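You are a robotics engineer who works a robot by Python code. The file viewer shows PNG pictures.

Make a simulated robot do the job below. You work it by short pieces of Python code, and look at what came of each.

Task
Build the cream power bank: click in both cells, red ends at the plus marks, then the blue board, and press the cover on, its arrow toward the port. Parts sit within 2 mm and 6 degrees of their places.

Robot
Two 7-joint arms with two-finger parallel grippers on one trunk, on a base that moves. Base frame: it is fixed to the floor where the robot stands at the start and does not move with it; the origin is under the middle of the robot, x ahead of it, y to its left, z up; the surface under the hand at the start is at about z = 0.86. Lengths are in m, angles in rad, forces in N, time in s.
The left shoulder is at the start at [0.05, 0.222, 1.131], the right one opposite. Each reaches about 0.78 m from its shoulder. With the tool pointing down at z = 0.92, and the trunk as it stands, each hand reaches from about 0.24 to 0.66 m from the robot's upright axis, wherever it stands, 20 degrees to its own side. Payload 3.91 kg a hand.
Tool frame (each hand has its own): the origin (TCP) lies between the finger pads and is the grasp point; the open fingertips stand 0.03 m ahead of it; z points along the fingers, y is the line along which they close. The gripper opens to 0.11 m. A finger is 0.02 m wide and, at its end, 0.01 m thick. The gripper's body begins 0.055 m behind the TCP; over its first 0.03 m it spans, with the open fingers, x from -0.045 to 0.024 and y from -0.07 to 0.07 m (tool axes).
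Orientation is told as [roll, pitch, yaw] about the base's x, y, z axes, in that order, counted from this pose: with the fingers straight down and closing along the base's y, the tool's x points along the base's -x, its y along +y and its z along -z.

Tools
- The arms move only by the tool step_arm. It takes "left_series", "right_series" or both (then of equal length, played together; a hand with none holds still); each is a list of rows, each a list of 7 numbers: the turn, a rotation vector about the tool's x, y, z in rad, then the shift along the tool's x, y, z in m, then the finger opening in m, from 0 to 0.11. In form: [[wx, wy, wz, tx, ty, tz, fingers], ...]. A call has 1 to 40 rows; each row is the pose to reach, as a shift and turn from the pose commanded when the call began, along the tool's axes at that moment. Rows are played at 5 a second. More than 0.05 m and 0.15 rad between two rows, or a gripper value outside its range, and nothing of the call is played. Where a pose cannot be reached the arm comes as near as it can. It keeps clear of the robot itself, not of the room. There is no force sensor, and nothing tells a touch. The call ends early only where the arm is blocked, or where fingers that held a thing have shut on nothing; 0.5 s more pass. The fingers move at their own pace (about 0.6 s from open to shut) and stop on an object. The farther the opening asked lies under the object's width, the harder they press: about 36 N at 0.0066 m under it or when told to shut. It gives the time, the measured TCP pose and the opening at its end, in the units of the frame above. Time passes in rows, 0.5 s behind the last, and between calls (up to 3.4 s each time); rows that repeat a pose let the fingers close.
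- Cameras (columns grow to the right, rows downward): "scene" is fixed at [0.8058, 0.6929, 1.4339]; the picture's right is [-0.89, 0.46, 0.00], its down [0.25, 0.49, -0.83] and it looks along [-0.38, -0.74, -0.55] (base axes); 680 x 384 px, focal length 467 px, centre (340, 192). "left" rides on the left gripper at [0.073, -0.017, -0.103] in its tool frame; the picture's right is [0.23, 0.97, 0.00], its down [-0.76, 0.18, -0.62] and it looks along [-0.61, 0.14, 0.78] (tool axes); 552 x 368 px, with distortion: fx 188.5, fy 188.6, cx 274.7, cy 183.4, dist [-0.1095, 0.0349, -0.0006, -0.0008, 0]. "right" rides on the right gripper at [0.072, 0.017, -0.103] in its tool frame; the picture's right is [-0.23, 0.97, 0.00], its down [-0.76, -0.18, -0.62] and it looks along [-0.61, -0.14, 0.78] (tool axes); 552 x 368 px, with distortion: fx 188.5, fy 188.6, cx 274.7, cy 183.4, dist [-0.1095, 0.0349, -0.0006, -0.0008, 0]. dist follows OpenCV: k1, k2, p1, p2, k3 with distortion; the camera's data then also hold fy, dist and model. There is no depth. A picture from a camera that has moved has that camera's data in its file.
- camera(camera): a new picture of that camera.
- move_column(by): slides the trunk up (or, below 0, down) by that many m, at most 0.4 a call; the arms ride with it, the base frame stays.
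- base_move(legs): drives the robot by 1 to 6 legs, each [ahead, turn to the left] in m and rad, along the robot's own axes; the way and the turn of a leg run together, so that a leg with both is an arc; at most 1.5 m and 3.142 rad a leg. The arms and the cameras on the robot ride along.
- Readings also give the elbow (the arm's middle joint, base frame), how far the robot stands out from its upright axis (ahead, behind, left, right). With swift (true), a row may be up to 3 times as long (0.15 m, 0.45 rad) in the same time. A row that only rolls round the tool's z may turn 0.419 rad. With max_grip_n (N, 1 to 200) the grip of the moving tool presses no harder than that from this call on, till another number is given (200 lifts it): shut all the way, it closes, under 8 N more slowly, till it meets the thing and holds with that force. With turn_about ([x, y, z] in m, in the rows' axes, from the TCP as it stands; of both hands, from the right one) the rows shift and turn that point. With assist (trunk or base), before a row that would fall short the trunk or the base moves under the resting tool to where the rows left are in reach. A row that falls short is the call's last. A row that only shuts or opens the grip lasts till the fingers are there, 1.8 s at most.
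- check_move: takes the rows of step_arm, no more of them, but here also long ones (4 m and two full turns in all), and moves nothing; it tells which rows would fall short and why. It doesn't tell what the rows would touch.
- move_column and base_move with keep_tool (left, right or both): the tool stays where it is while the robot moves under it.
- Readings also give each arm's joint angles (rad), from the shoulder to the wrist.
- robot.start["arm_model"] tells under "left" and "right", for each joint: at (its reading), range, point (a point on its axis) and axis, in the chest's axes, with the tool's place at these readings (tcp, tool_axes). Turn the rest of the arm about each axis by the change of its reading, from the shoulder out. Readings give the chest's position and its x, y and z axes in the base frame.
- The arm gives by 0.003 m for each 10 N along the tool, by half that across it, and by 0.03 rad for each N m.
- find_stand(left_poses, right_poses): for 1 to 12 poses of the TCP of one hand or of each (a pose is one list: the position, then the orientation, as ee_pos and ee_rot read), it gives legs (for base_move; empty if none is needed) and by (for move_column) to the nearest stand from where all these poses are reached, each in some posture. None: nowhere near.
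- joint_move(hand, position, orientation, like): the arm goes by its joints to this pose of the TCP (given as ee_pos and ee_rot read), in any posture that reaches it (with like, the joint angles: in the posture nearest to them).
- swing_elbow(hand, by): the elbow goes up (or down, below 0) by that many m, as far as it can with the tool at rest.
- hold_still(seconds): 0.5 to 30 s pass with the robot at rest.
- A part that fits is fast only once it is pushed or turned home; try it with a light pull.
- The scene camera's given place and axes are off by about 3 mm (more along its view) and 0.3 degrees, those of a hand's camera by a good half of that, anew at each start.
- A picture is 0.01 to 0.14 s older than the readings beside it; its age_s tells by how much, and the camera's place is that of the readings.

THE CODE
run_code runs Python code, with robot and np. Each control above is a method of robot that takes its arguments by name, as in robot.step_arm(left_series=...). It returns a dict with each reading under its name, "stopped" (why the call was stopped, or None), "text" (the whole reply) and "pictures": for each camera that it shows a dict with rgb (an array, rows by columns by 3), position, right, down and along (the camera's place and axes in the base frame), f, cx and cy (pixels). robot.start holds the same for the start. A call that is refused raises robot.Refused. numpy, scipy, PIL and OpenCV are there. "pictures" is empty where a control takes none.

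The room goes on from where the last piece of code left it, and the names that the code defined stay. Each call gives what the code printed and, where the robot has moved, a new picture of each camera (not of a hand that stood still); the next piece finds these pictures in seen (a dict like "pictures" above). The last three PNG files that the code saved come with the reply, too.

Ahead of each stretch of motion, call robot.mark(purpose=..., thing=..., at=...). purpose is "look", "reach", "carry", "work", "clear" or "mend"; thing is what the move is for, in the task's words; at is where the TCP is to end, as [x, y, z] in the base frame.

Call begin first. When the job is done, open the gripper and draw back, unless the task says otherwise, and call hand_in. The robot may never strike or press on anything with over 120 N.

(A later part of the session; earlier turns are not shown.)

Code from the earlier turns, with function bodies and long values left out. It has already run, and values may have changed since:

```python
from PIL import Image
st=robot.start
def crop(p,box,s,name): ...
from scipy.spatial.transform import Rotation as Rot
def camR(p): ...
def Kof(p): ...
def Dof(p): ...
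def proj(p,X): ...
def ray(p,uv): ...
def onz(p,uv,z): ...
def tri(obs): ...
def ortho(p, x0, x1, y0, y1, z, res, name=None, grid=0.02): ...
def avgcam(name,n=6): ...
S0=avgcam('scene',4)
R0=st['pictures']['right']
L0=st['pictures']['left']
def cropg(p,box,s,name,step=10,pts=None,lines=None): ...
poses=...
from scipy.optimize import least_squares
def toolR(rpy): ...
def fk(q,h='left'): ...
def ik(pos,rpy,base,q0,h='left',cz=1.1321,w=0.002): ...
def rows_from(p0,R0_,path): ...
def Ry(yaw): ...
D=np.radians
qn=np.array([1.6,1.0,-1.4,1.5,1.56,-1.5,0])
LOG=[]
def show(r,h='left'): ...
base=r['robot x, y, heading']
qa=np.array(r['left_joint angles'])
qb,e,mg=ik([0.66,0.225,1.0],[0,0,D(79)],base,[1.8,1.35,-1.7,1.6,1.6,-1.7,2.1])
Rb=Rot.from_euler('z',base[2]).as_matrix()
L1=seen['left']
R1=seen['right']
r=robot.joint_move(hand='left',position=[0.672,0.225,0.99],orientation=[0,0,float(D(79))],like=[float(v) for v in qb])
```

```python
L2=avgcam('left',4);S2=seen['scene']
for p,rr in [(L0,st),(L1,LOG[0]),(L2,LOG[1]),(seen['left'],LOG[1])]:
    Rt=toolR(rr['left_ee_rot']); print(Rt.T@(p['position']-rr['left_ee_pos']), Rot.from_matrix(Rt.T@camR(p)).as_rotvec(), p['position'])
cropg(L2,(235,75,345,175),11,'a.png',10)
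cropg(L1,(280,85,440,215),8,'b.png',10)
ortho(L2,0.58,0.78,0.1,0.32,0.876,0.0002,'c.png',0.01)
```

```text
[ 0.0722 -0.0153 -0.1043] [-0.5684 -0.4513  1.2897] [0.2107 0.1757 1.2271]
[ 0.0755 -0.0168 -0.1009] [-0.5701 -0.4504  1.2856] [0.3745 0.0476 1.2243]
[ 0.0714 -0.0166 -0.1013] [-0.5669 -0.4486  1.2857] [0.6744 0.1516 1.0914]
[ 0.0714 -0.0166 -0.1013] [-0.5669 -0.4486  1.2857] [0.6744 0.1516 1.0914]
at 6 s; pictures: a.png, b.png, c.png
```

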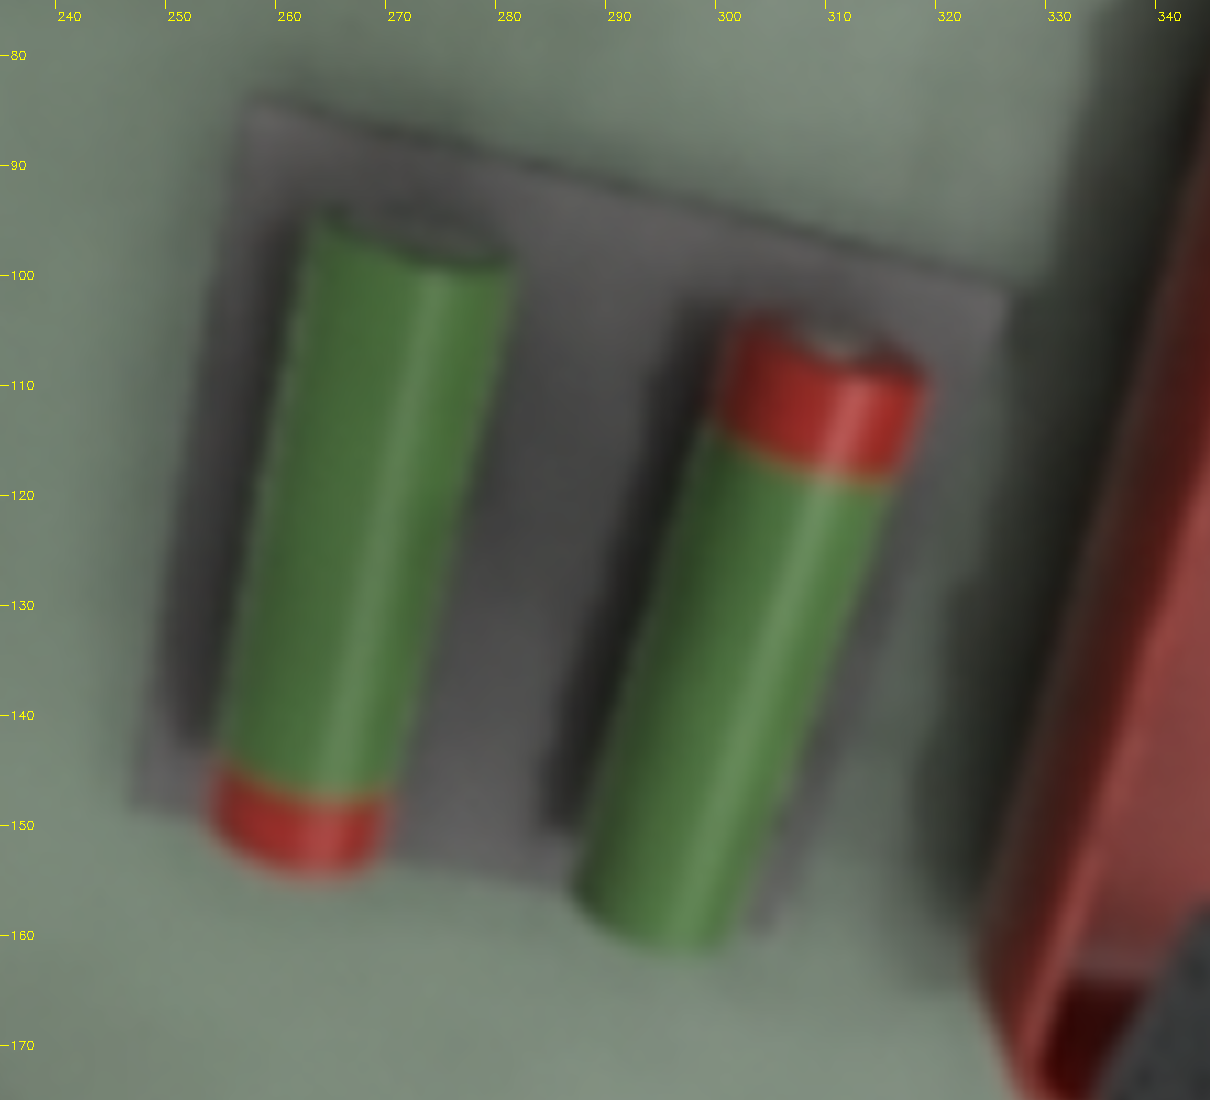

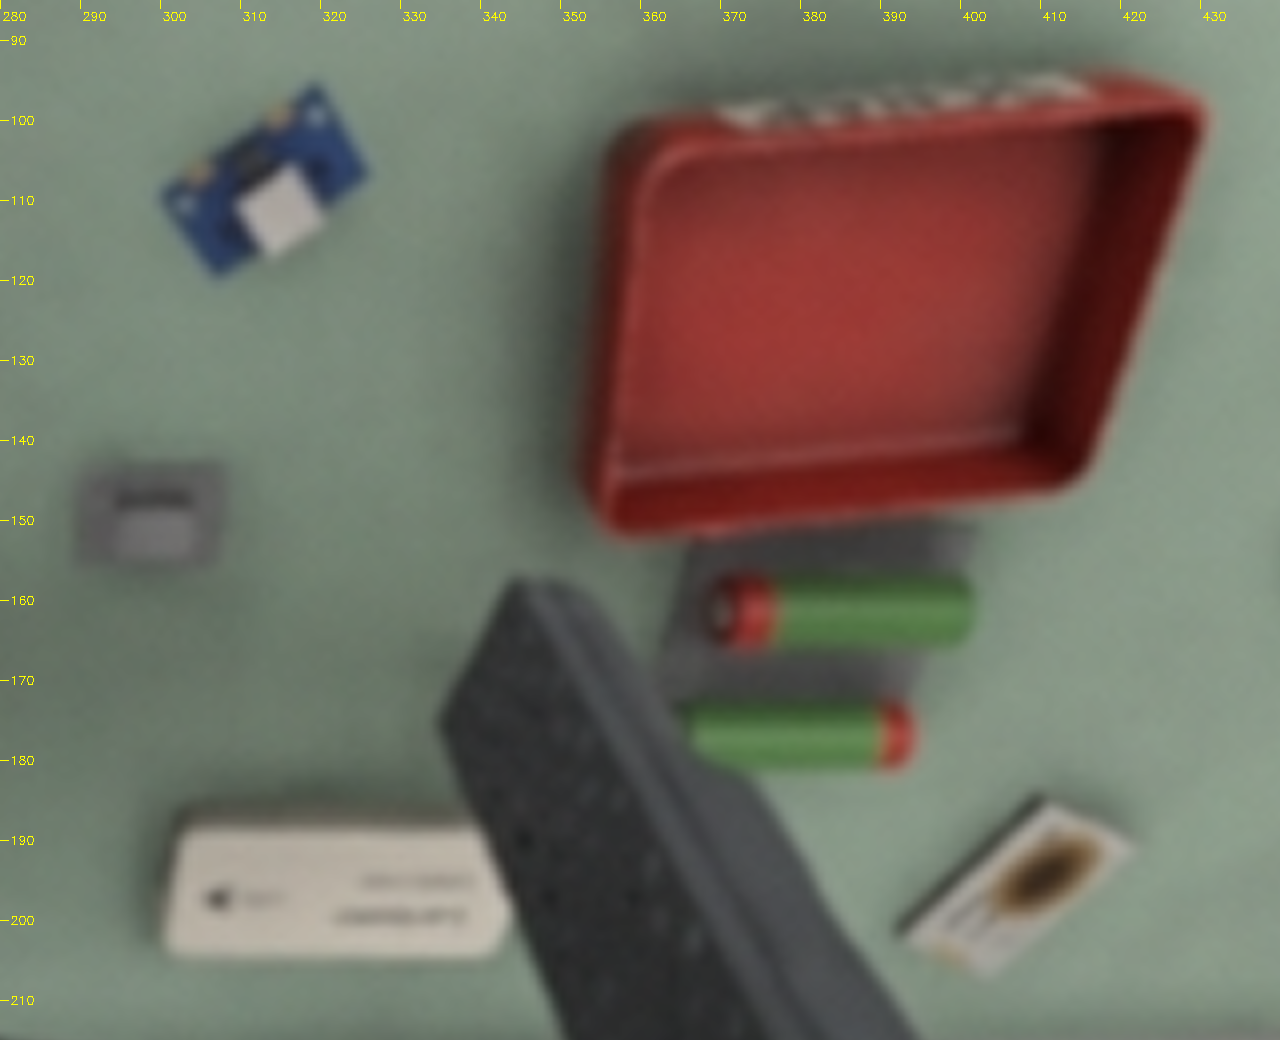

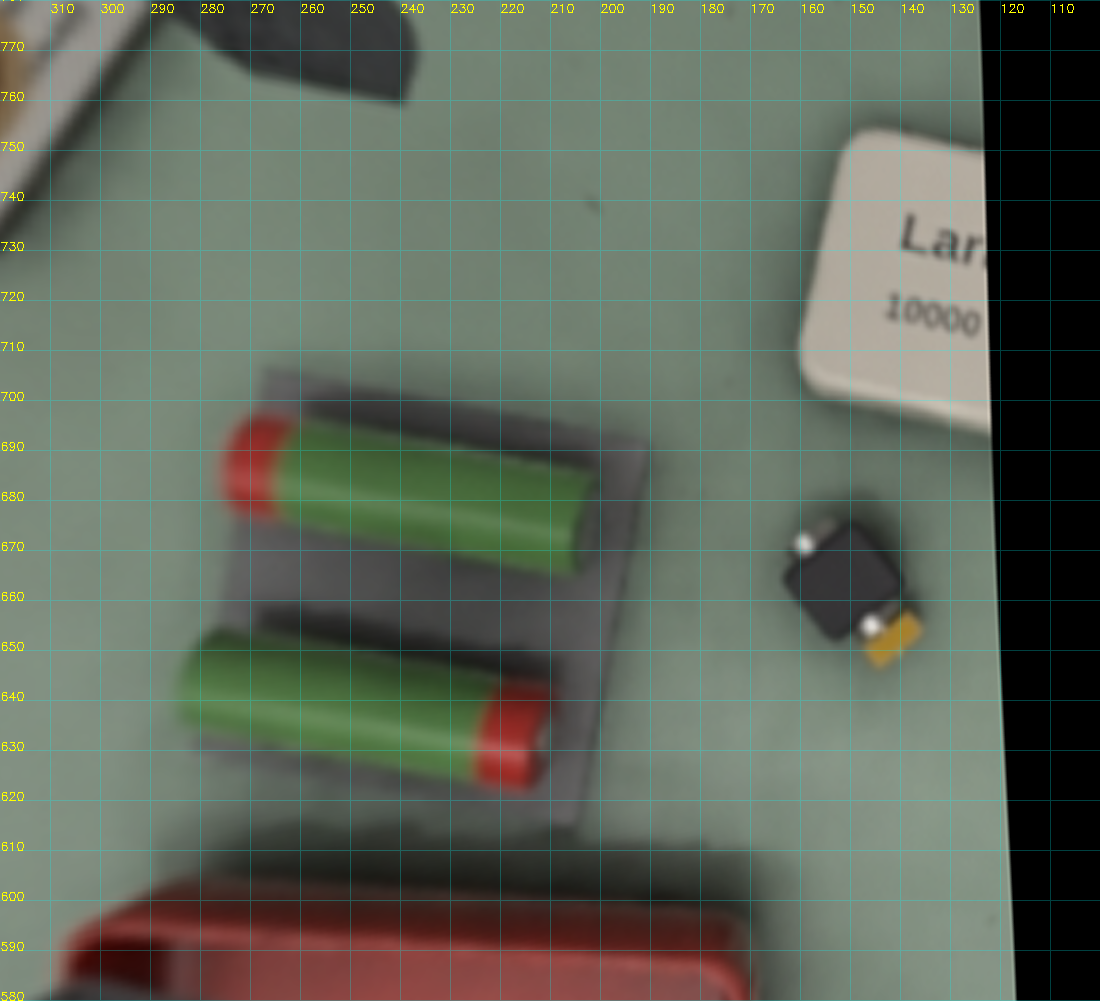

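```python
def orth(R):
    u,s,vt=np.linalg.svd(R); return u@vt
MNT0={'left':(np.array([0.073,-0.017,-0.103]),Rot.from_rotvec([-0.5685,-0.4501,1.287]).as_matrix()),
      'right':(np.array([0.072,0.017,-0.103]),orth(np.array([[-0.228,0.9737,0],[-0.7614,-0.1784,-0.6233],[-0.6069,-0.142,0.782]]).T))}
print(MNT0['left'][1].T)
MNT0['left']=(MNT0['left'][0],orth(np.array([[0.228,0.9737,0],[-0.7614,0.1784,-0.6233],[-0.6069,0.142,0.782]]).T))
MNT=dict(MNT0)
def setpose(p,pos,R):
    q=dict(p); q['position']=np.array(pos); q['right'],q['down'],q['along']=R[:,0],R[:,1],R[:,2]; return q
def intool(p,h='left'): return setpose(p,*MNT[h])
def fing(g):
    out=[]
    for s in (-1,1):
        out.append([[0.01,s*g/2,-0.03],[0.01,s*g/2,0.03],[-0.01,s*g/2,0.03],[-0.01,s*g/2,-0.03]])
        out.append([[0.01,s*g/2,0.03],[0.01,s*(g/2+0.01),0.03],[0.01,s*(g/2+0.01),0.0]])
    return out
a=cropg(intool(L2),(135,110,225,210),8,None,10,lines=fing(0.11))
b=cropg(intool(L2),(320,140,410,240),8,None,10,lines=fing(0.11))
Image.fromarray(np.hstack([a,b])).save('a.png')
cropg(S2,(200,170,340,310),8,'b.png',10)
cropg(L2,(180,0,460,190),5,'c.png',10)
```

```text
[[ 0.2277  0.9737 -0.0006]
 [-0.7611  0.1776 -0.6238]
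 [-0.6073  0.1425  0.7816]]
at 6 s; pictures: a.png, b.png, c.png
```

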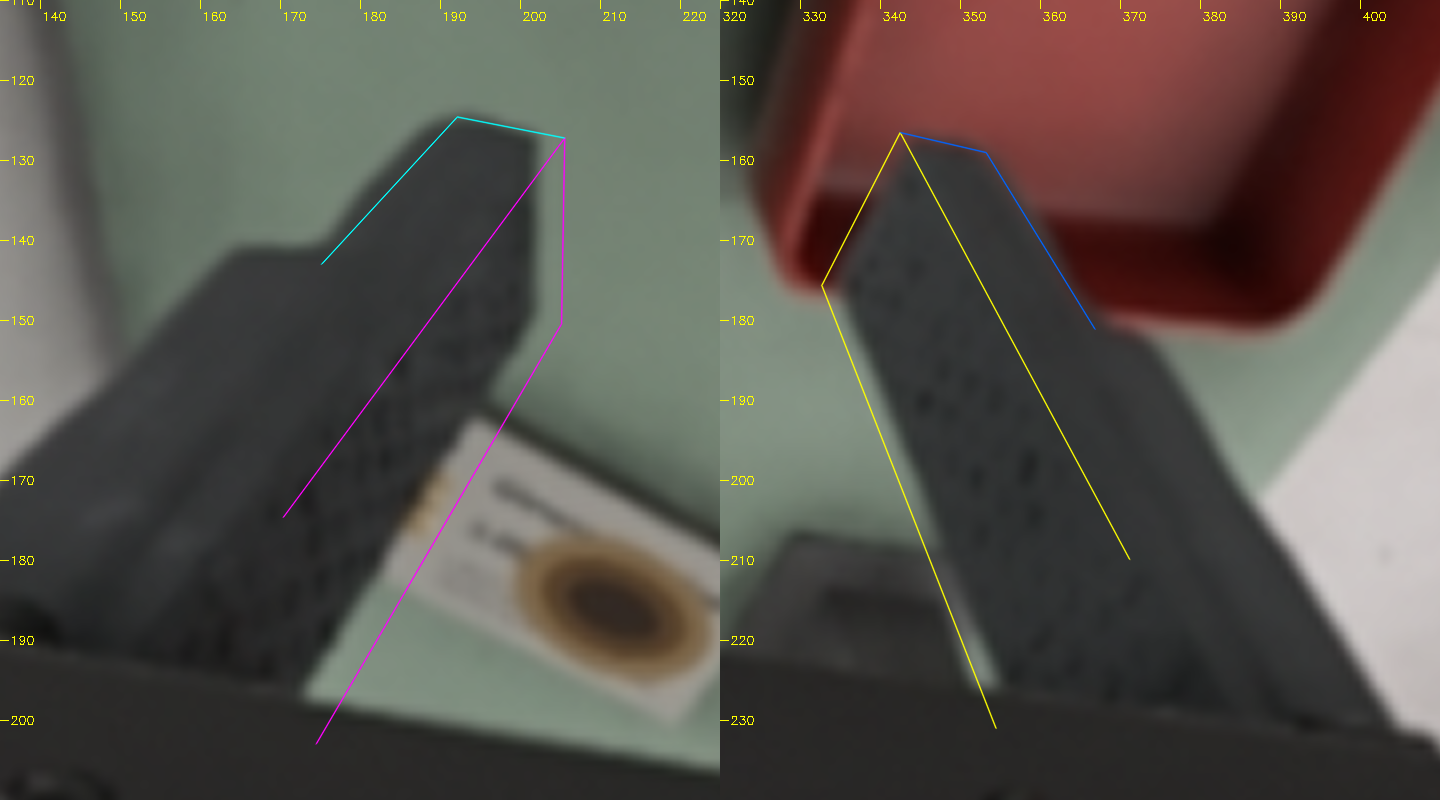

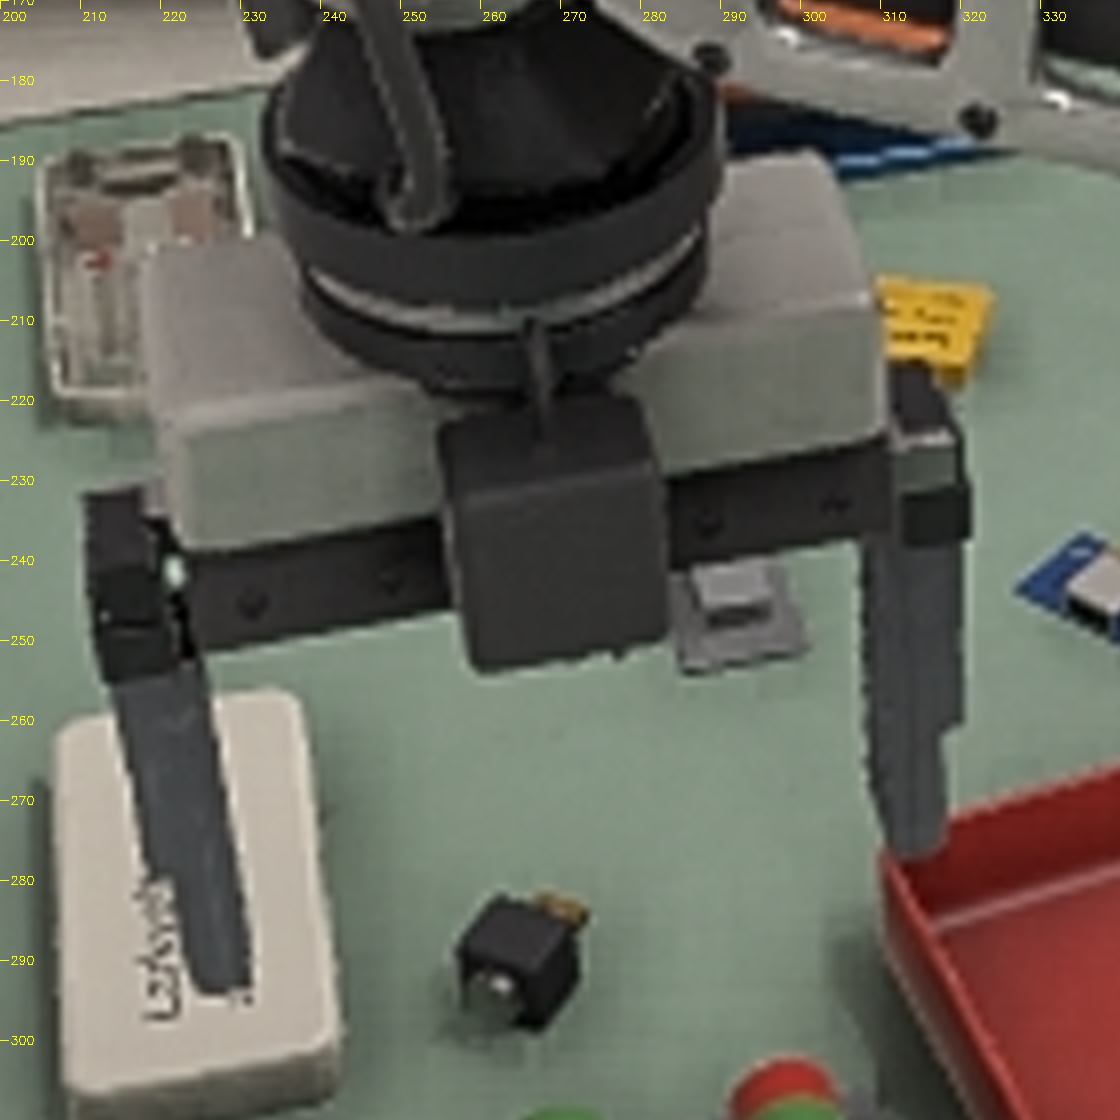

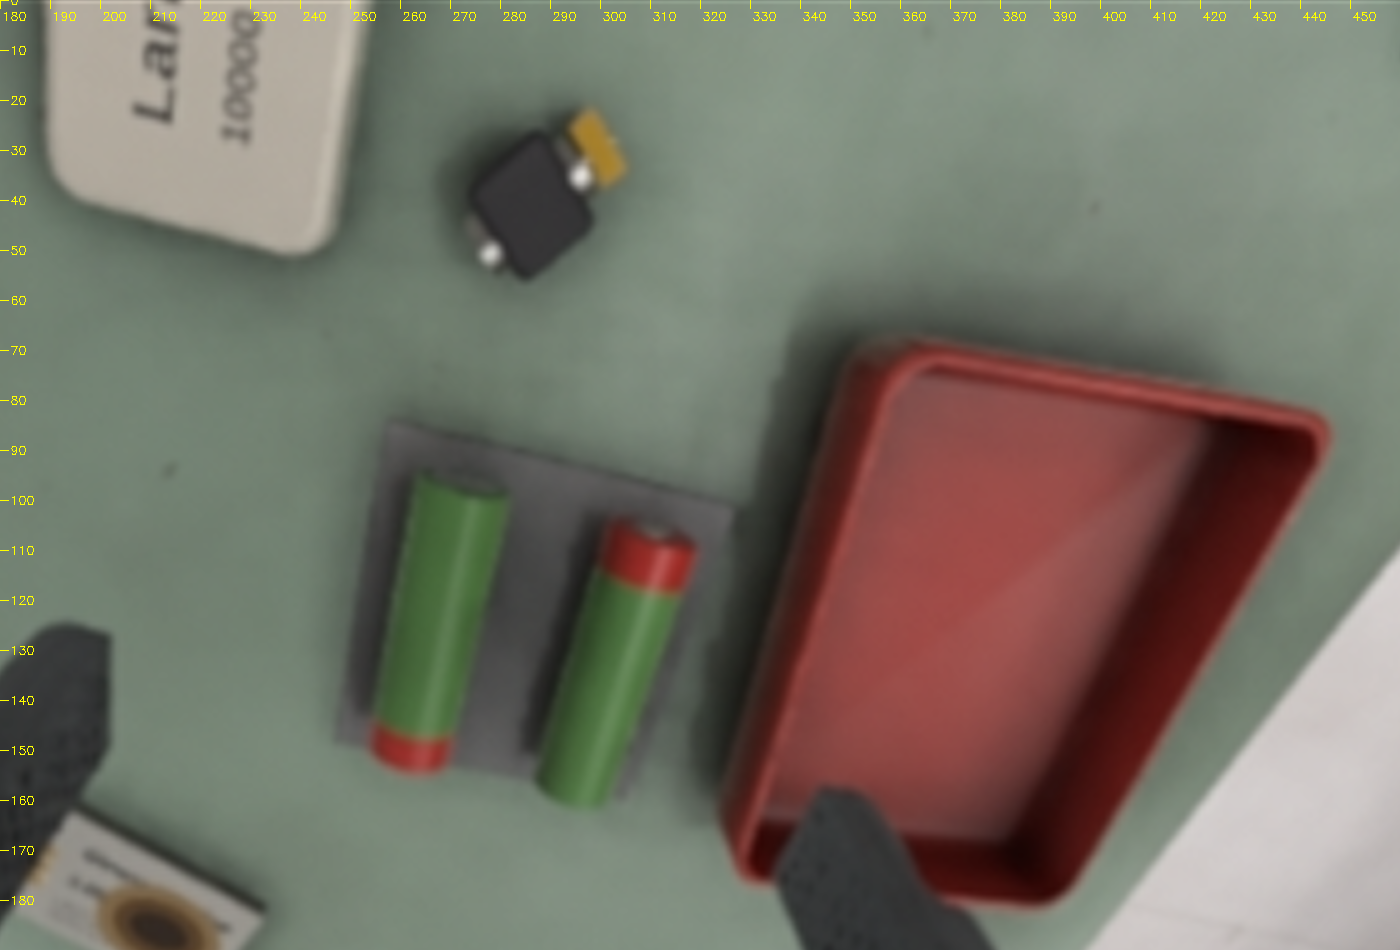

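```python
VIEWS={}  # name -> (hand, picture, tcp pos, tool R)
def addview(n,p,rr,h='left'):
    VIEWS[n]=(h,p,np.array(rr[h+'_ee_pos'],float),toolR(rr[h+'_ee_rot']))
addview('L0',L0,st);addview('R0',R0,st,'right');addview('L1',L1,LOG[0]);addview('R1',R1,LOG[0],'right');addview('L2',L2,LOG[1])
OBS={
'b1':{'S':(335.7,236.6),'R0':(367.2,116.3),'L0':(204.3,170.3),'L1':(299.9,108.9)},
'b2':{'S':(353.8,246),'R0':(385,104.8),'L0':(221.8,167),'L1':(319.7,95.2)},
'b3':{'S':(345.6,253.5),'R0':(389,114),'L0':(225.4,176.2),'L1':(326.2,106.9)},
'b4':{'S':(326.7,243.8),'R0':(371.7,125),'L0':(209,179.2),'L1':(307.2,120.1)},
'arrow':{'S':(222,263.1),'R0':(361.4,190.9),'L1':(307.3,197.4)},
'pl1':{'S':(256.7,317.5),'L2':(257.5,83.7)},
'pl2':{'S':(265.4,362.0),'L2':(246.7,148.7)},
'pl3':{'S':(322.4,347.5),'L2':(305,160.3),'L1':(402.2,150.3)},
'pl4':{'S':(308.6,305.8),'L2':(327.2,101.6)},
'spot':{'S':(226.8,336.5),'L2':(213.9,94.0)},
'st1':{'S':(281.4,240.3),'L1':(289,156.2)},
'st2':{'S':(296.7,237.7),'L1':(289.6,143)},
'st3':{'S':(301.4,251),'L1':(308.5,142.6)},
'st4':{'S':(285.2,254.1),'L1':(307.2,155.8)},
'eb':{'S':(176.7,188.2),'R0':(264.3,209.6)},
'pf':{'S':(212.3,202.7),'R0':(288.8,191.3)},
'pn':{'S':(224.6,201.0),'R0':(289,184.6)},
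'j1':{'S':(331,186.5),'R0':(297,100.4)},
'j2':{'S':(283,194),'R0':(295.7,146.8)},
'card1':{'L2':(194,162),'L1':(392.8,202),'R0':(436,190.8)},
'card2':{'L2':(233.2,182.8),'L1':(411.3,185.4),'R0':(450.3,178.4)},
'nub':{'L2':(310.8,105.8),'L1':(370.2,161.5),'R0':(418.7,158.7)},
}
TABLE={'spot':0,'pl1':0.001,'pl2':0.001,'pl3':0.001,'pl4':0.001,'st1':0.001,'st2':0.001,'st3':0.001,'st4':0.001,'b1':0.0016,'b2':0.0016,'b3':0.0016,'b4':0.0016}
FOBS=[((1,-1,0.11),(202.2,127.0)),((-1,-1,0.11),(202,149.3)),((1,1,0.11),(344.2,157.0)),((-1,1,0.11),(334.8,175.3))]
CAL={}
def BA(verbose=True):
    vn=list(VIEWS); pn=list(OBS)
    def unpack(x):
        C={}; M={}
        for i,h in enumerate(('left','right')):
            M[h]=(MNT0[h][0]+x[6*i:6*i+3],Rot.from_rotvec(x[6*i+3:6*i+6]).as_matrix()@MNT0[h][1])
        C['S']=setpose(S0,S0['position']+x[12:15],Rot.from_rotvec(x[15:18]).as_matrix()@camR(S0))
        for i,n in enumerate(vn):
            h,p,t,R=VIEWS[n]; d=x[21+6*i:27+6*i]
            R=Rot.from_rotvec(d[3:]).as_matrix()@R; t=t+d[:3]
            C[n]=setpose(p,t+R@M[h][0],R@M[h][1])
        P=dict(zip(pn,x[21+6*len(vn):].reshape(-1,3)))
        return M,C,P
    byv={}
    for k in pn:
        for v,uv in OBS[k].items(): byv.setdefault(v,[]).append((k,uv))
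    def f(x):
        M,C,P=unpack(x); res=[]
        for v,l in byv.items():
            res.append(((proj(C[v],np.array([P[k] for k,_ in l]))-np.array([uv for _,uv in l]))/0.3).ravel())
        ct=setpose(L0,*M['left'])
        for (sx,sy,g),uv in FOBS: res.append((proj(ct,[sx*(0.01+x[20]),sy*(g/2+x[19]),0.03])-uv)/0.3)
        res.append([(P[k][2]-x[18]-dz)/0.0005 for k,dz in TABLE.items()])
        res+= [x[0:3]/0.0018,x[3:6]/0.003,x[6:9]/0.0018,x[9:12]/0.003,x[12:15]/0.004,x[15:18]/0.005,[x[19]/0.002,x[20]/0.0005]]
        for i in range(len(vn)): res+=[x[21+6*i:24+6*i]/0.0003,x[24+6*i:27+6*i]/0.0018]
        return np.concatenate([np.ravel(a) for a in res])
    x=np.zeros(21+6*len(vn)+3*len(pn)); x[18]=0.863
    _,C,_=unpack(x)
    x[21+6*len(vn):]=np.concatenate([tri([(C[v],uv) for v,uv in OBS[k].items()])[0] for k in pn])
    r=least_squares(f,x,x_scale=0.001,loss='soft_l1',f_scale=2)
    M,C,P=unpack(r.x); sd=np.sqrt(np.diag(np.linalg.inv(r.jac.T@r.jac)))
    MNT.update(M); CAL.update(C)
    print('cost',r.cost,len(r.fun)-len(x)); print('left',r.x[:6],sd[:6]);print('right',r.x[6:12]);print('scene',r.x[12:18]);print('table,gap,w',r.x[18:21],sd[18:21])
    if verbose:
        for k in pn: print(k,P[k],{v:np.round(proj(C[v],P[k])-uv,1).tolist() for v,uv in OBS[k].items()})
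    return P
P=BA()
```

```text
cost 56.91499731331672 68
left [-0.0009  0.0004  0.0013 -0.0005 -0.0003 -0.0013] [0.0007 0.0003 0.0009 0.0017 0.0024 0.0015]
right [ 0.0017  0.0001 -0.0013  0.0005  0.0015  0.0033]
scene [ 0.0017  0.0018 -0.0024  0.0041  0.0016 -0.0014]
table,gap,w [ 0.8594  0.0016 -0.0005] [0.0013 0.0004 0.0002]
b1 [0.4931 0.0709 0.8609] {'S': [-0.2, -0.1], 'R0': [0.1, -0.4], 'L0': [0.1, 0.1], 'L1': [-0.1, 0.1]}
b2 [0.475  0.1105 0.8605] {'S': [-0.1, -0.2], 'R0': [0.2, -0.3], 'L0': [-0.2, 0.2], 'L1': [0.1, 0.0]}
b3 [0.4986 0.1215 0.8606] {'S': [-0.3, -0.4], 'R0': [0.0, -0.1], 'L0': [0.1, -0.1], 'L1': [0.3, -0.0]}
b4 [0.5176 0.0824 0.8609] {'S': [-0.0, -0.1], 'R0': [0.0, -0.1], 'L0': [0.1, 0.1], 'L1': [-0.0, -0.0]}
arrow [0.7099 0.0616 0.8753] {'S': [-0.1, -0.0], 'R0': [0.1, -0.1], 'L1': [-0.1, -0.1]}
pl1 [0.6928 0.1925 0.8605] {'S': [0.1, 0.0], 'L2': [-0.1, -0.0]}
pl2 [0.7086 0.2758 0.8605] {'S': [-0.1, 0.1], 'L2': [0.1, -0.0]}
pl3 [0.6259 0.2907 0.8606] {'S': [-0.0, 0.2], 'L2': [0.2, -0.3], 'L1': [0.3, 0.2]}
pl4 [0.6105 0.2082 0.8608] {'S': [0.3, 0.1], 'L2': [-0.2, -0.2]}
spot [0.7444 0.2053 0.859 ] {'S': [0.0, -0.2], 'L2': [-0.1, 0.1]}
st1 [0.5904 0.0344 0.8608] {'S': [-0.3, 0.1], 'L1': [-0.0, -0.5]}
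st2 [0.5606 0.0403 0.8605] {'S': [0.1, 0.1], 'L1': [-0.1, 0.1]}
st3 [0.5677 0.0798 0.8604] {'S': [0.2, 0.1], 'L1': [-0.1, 0.2]}
st4 [0.5981 0.0741 0.8606] {'S': [-0.1, 0.1], 'L1': [-0.0, -0.2]}
eb [ 0.7307 -0.237   0.8626] {'S': [-0.1, -0.1], 'R0': [0.0, -0.1]}
pf [ 0.6746 -0.1471  0.8615] {'S': [0.1, 0.1], 'R0': [-0.1, 0.2]}
pn [ 0.6497 -0.1418  0.8613] {'S': [0.1, 0.1], 'R0': [-0.0, 0.1]}
j1 [ 0.4253 -0.0821  0.8662] {'S': [0.6, 0.1], 'R0': [-0.2, 0.5]}
j2 [ 0.532  -0.103   0.8667] {'S': [-0.0, -0.0], 'R0': [0.0, -0.0]}
card1 [0.7845 0.296  0.8667] {'L2': [0.1, 0.1], 'L1': [0.5, -0.3], 'R0': [-3.1, 2.4]}
card2 [0.7313 0.3309 0.8684] {'L2': [-0.0, 0.3], 'L1': [-0.4, -0.0], 'R0': [-0.0, -0.1]}
nub [0.6318 0.2108 0.8745] {'L2': [-0.0, 0.1], 'L1': [-0.3, 0.1], 'R0': [0.1, -0.1]}
at 6 s; pictures: none, as the robot has not moved
```

```python
from scipy.ndimage import map_coordinates, gaussian_filter
del OBS['card1']['R0']
def samp(p,uv):
    im=p['rgb'].astype(float)
    return np.stack([map_coordinates(im[...,c],[uv[...,1],uv[...,0]],order=3,mode='nearest') for c in range(3)],-1)
def cellcurves(c,ax,cam,R=0.0091,L=0.065,band=0.009):
    ax=ax/np.linalg.norm(ax); v=cam-c; vp=v-ax*(v@ax); d=np.linalg.norm(vp); e1=vp/d; e2=np.cross(ax,e1)
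    a=np.arccos(R/d); s=np.linspace(-L/2+0.003,L/2-0.003,25)[:,None]
    cv=[c+s*ax+R*(np.cos(a)*e1+sg*np.sin(a)*e2) for sg in (1,-1)]
    th=np.linspace(-a*0.8,a*0.8,11)[:,None]
    for t in (-L/2,L/2,L/2-band): cv.append(c+t*ax+R*(np.cos(th)*e1+np.sin(th)*e2))
    return cv
def edgefit(model,x0,cams,sig,rng=2.0,it=4,feat=None,ok=None,minG=3):
    # model(x,cam)-> list of 3D polylines
    x0=np.array(x0,float); x=x0.copy(); sig=np.array(sig,float)
    for k in range(it):
        T=[]
        for p in cams:
            cv=model(x,p); uv=np.concatenate([proj(p,c) for c in cv])
            t=np.concatenate([np.gradient(proj(p,c),axis=0) for c in cv]); t/=np.linalg.norm(t,axis=1)[:,None]+1e-12
            n=np.stack([-t[:,1],t[:,0]],1); s=np.arange(-rng,rng+.01,0.1)
            I=samp(p,uv[:,None]+s[None,:,None]*n[:,None])
            if feat: I=feat(I)
            G=np.linalg.norm(np.gradient(I,0.1,axis=1),axis=2); j=G.argmax(1)
            w=(j>0)&(j<len(s)-1)&(G.max(1)>minG)
            H,W=p['rgb'].shape[:2]; w&=(uv[:,0]>3)&(uv[:,0]<W-4)&(uv[:,1]>3)&(uv[:,1]<H-4)
            if ok: w&=ok(p,uv)
            T.append((uv+s[j][:,None]*n,n,w))
        def f(x):
            res=[(x-x0)/sig]
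            for p,(e,n,w) in zip(cams,T):
                uv=np.concatenate([proj(p,c) for c in model(x,p)]); res.append((((uv-e)*n).sum(1)/0.3)[w])
            return np.concatenate(res)
        r=least_squares(f,x,loss='cauchy',x_scale=sig); x=r.x
    e=r.fun[len(x):]*0.3
    print('n',len(e),'med px',np.round(np.median(abs(e)),2),'x',x)
    return x
def chroma(I): return np.stack([I[...,0]-I[...,1],I[...,1]-I[...,2],I[...,0]-I[...,2]],-1)
def mcell(x,p): return cellcurves(x[:3],np.array([np.cos(x[3]),np.sin(x[3]),x[7]]),p['position'],x[4],x[5],x[6])
sg=[.01,.01,.01,.1,.001,.002,.002,1e-4]
cf=edgefit(mcell,[0.681,0.237,0.8745,D(79),.0091,.065,.009,0],[CAL['S'],CAL['L2']],sg,feat=chroma)
cn=edgefit(mcell,[0.638,0.245,0.8745,D(-101),.0091,.065,.009,0],[CAL['S'],CAL['L2'],CAL['L1']],sg,feat=chroma)
print(np.degrees([cf[3],cn[3]]))
a=cropg(CAL['L2'],(240,80,330,170),8,None,10,lines=mcell(cf,CAL['L2'])+mcell(cn,CAL['L2']))
b=cropg(CAL['S'],(245,285,335,375),8,None,10,lines=mcell(cf,CAL['S'])+mcell(cn,CAL['S']))
Image.fromarray(np.hstack([a,b])).save('a.png')
ims=[ortho(CAL[k],0.62,0.72,-0.2,-0.05,0.871,0.0002,None,0.01) for k in ('S','L1','R0','R1')]
Image.fromarray(np.vstack([np.hstack(ims[:2]),np.hstack(ims[2:])])).save('b.png')
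```

```text
n 160 med px 0.2 x [0.6811 0.237  0.8718 1.3869 0.0104 0.0696 0.01   0.    ]
n 225 med px 0.19 x [ 0.6381  0.2464  0.8745 -1.7558  0.0102  0.0646  0.0068  0.    ]
[  79.4615 -100.5988]
at 6 s; pictures: a.png, b.png
```

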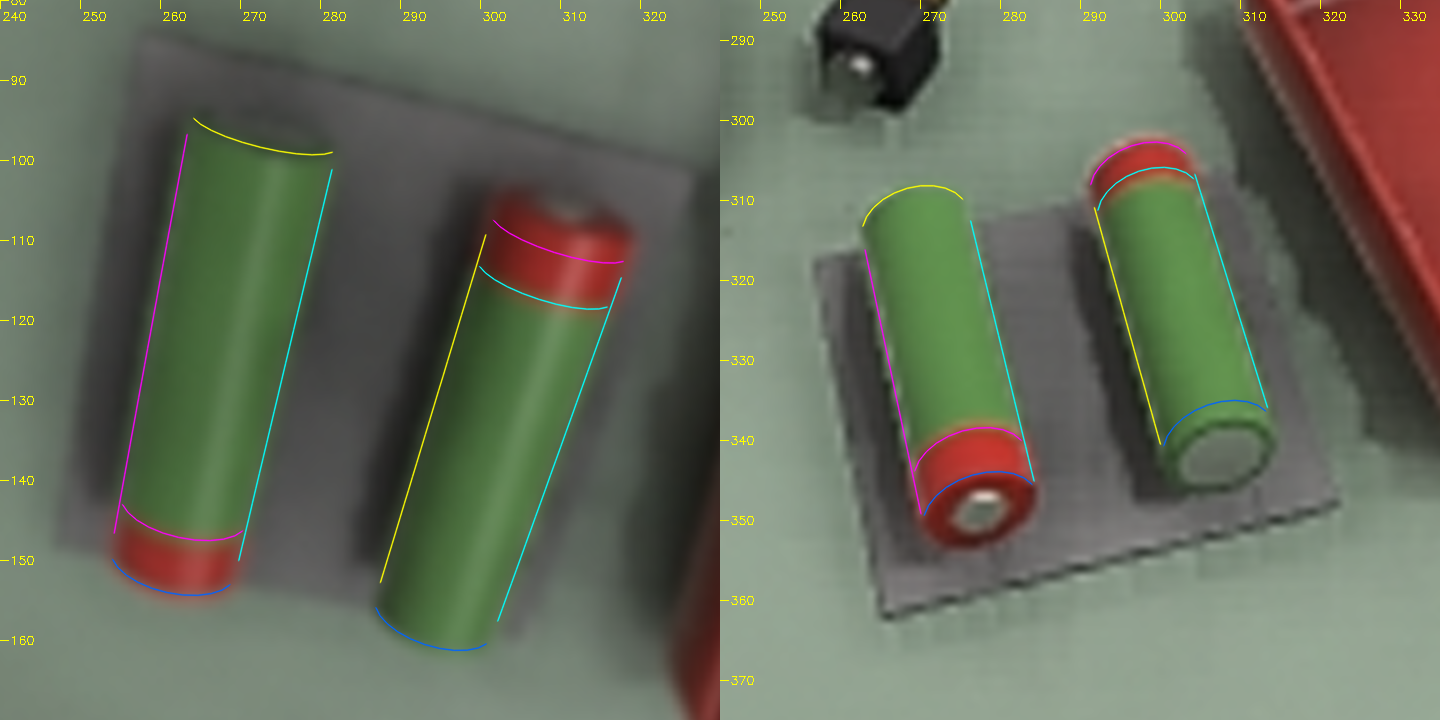

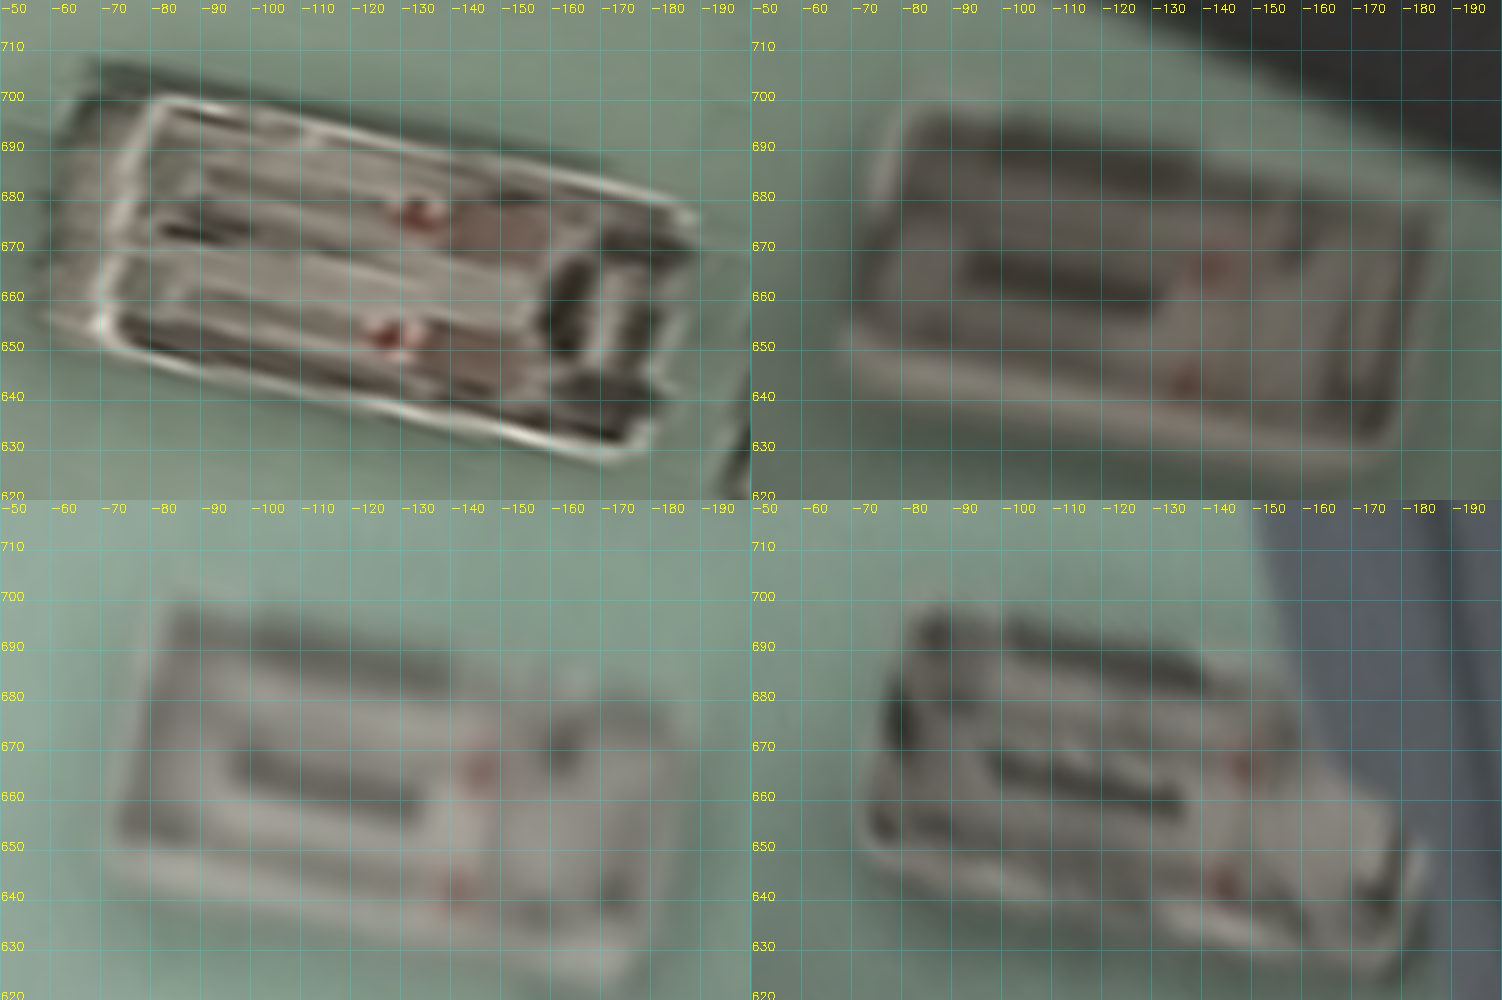

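```python
cn=edgefit(mcell,[0.638,0.245,0.872,D(-100.6),.0105,.07,.01,0],[CAL['S'],CAL['L2'],CAL['L1']],sg,feat=chroma)
CMD={'p':np.array([0.672,0.225,0.99]),'yaw':D(79),'g':0.11}
def ease(n): 
    s=np.arange(1,n+1)/n; return 0.5-0.5*np.cos(np.pi*s)
def play(path,check=False,**kw):
    # path: list of (x,y,z,yaw,gap)
    rows=rows_from(CMD['p'],Ry(CMD['yaw']),[(w[:3],Ry(w[3]),w[4]) for w in path])
    if check: print(robot.check_move(left_series=rows)['text']); return
    r=robot.step_arm(left_series=rows,**kw); w=path[-1]
    CMD.update(p=np.array(w[:3],float),yaw=float(w[3]),g=float(w[4])); show(r)
    print('   cmd',CMD['p'],round(CMD['yaw'],4),'err mm',np.round((np.array(r['left_ee_pos'])-CMD['p'])*1000,1))
    if r['stopped']: print(r['text'])
    return r
def cur(): return np.r_[CMD['p'],CMD['yaw'],CMD['g']]
def line(a,b,n): 
    a=np.array(a,float);b=np.array(b,float); return [a+(b-a)*s for s in ease(n)]
def bez(ctrl,n):
    out=[]
    for s in ease(n):
        c=np.array(ctrl,float)
        while len(c)>1: c=c[:-1]*(1-s)+c[1:]*s
        out.append(c[0])
    return out
tg=np.array([cf[0],cf[1],0.8992,D(79.4),0.034])
up=tg+[0,0,0.05,0,0]
path=bez([cur(),up,up,tg],9)
for i,w in enumerate(path): w[4]=max(0.034,0.11-0.026*(i+1))
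print(np.array(path))
robot.mark(purpose='reach',thing='first cell',at=[float(v) for v in tg[:3]])
r=play(path)
```

```text
n 236 med px 0.2 x [ 0.6377  0.2445  0.8741 -1.7546  0.0102  0.069   0.0111 -0.    ]
[[0.6728 0.226  0.9864 1.3794 0.084 ]
 [0.6748 0.2287 0.9772 1.381  0.058 ]
 [0.6773 0.2319 0.9656 1.3828 0.034 ]
 [0.6793 0.2345 0.9539 1.3844 0.034 ]
 [0.6805 0.2361 0.942  1.3853 0.034 ]
 [0.681  0.2368 0.9287 1.3857 0.034 ]
 [0.6811 0.2369 0.9148 1.3858 0.034 ]
 [0.6811 0.237  0.9036 1.3858 0.034 ]
 [0.6811 0.237  0.8992 1.3858 0.034 ]]
t 8.5 stopped None pos [0.6816, 0.2358, 0.8992] rot [0.0, 0.001, 1.386] gap 0.0341 q [1.522, 1.384, -1.648, 1.576, 1.56, -1.445, 2.011] chest [0.1129, -0.0248, 1.1297] base [0.1125, -0.0269, -0.435]
   cmd [0.6811 0.237  0.8992] 1.3858 err mm [ 0.5 -1.2  0. ]
at 8 s; pictures: scene, left
```

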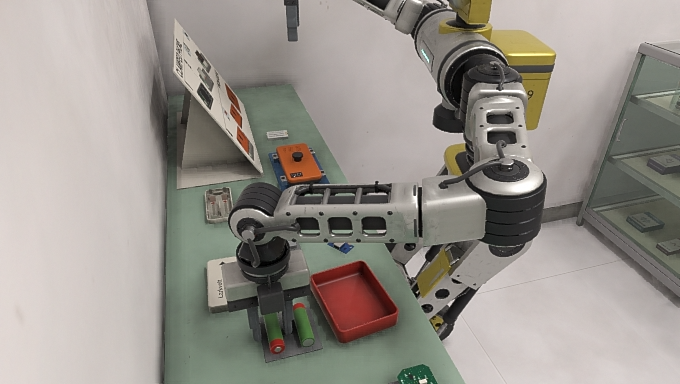

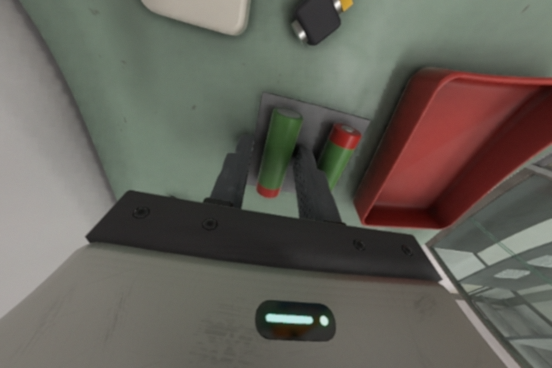

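```python
def look(n,r,k=4):
    p=avgcam('left',k); addview(n,p,r); h,p,t,R=VIEWS[n]
    CAL[n]=setpose(p,t+R@MNT['left'][0],R@MNT['left'][1]); return CAL[n]
def scn(k=2):
    q=dict(CAL['S']); q['rgb']=avgcam('scene',k)['rgb']; return q
def bright(p,g=1.6):
    q=dict(p); q['rgb']=np.clip(p['rgb'].astype(float)*g,0,255).astype(np.uint8); return q
c=look('L3',r); s3=scn()
def fingw(n,g):
    h,p,t,R=VIEWS[n]; return [np.array(l)@R.T+t for l in fing(g+0.003)]
cropg(bright(c),(215,80,385,215),8,'a.png',10,lines=mcell(cf,c)+mcell(cn,c)+fingw('L3',0.034),pts=[P[k] for k in ('pl1','pl2','pl3','pl4','spot','nub')])
cropg(bright(c),(165,60,385,215),6.5,'b.png',10)
cropg(bright(s3,1.3),(235,285,335,375),11,'c.png',10,lines=fingw('L3',0.034))
```

```text
at 8 s; pictures: a.png, b.png, c.png
```

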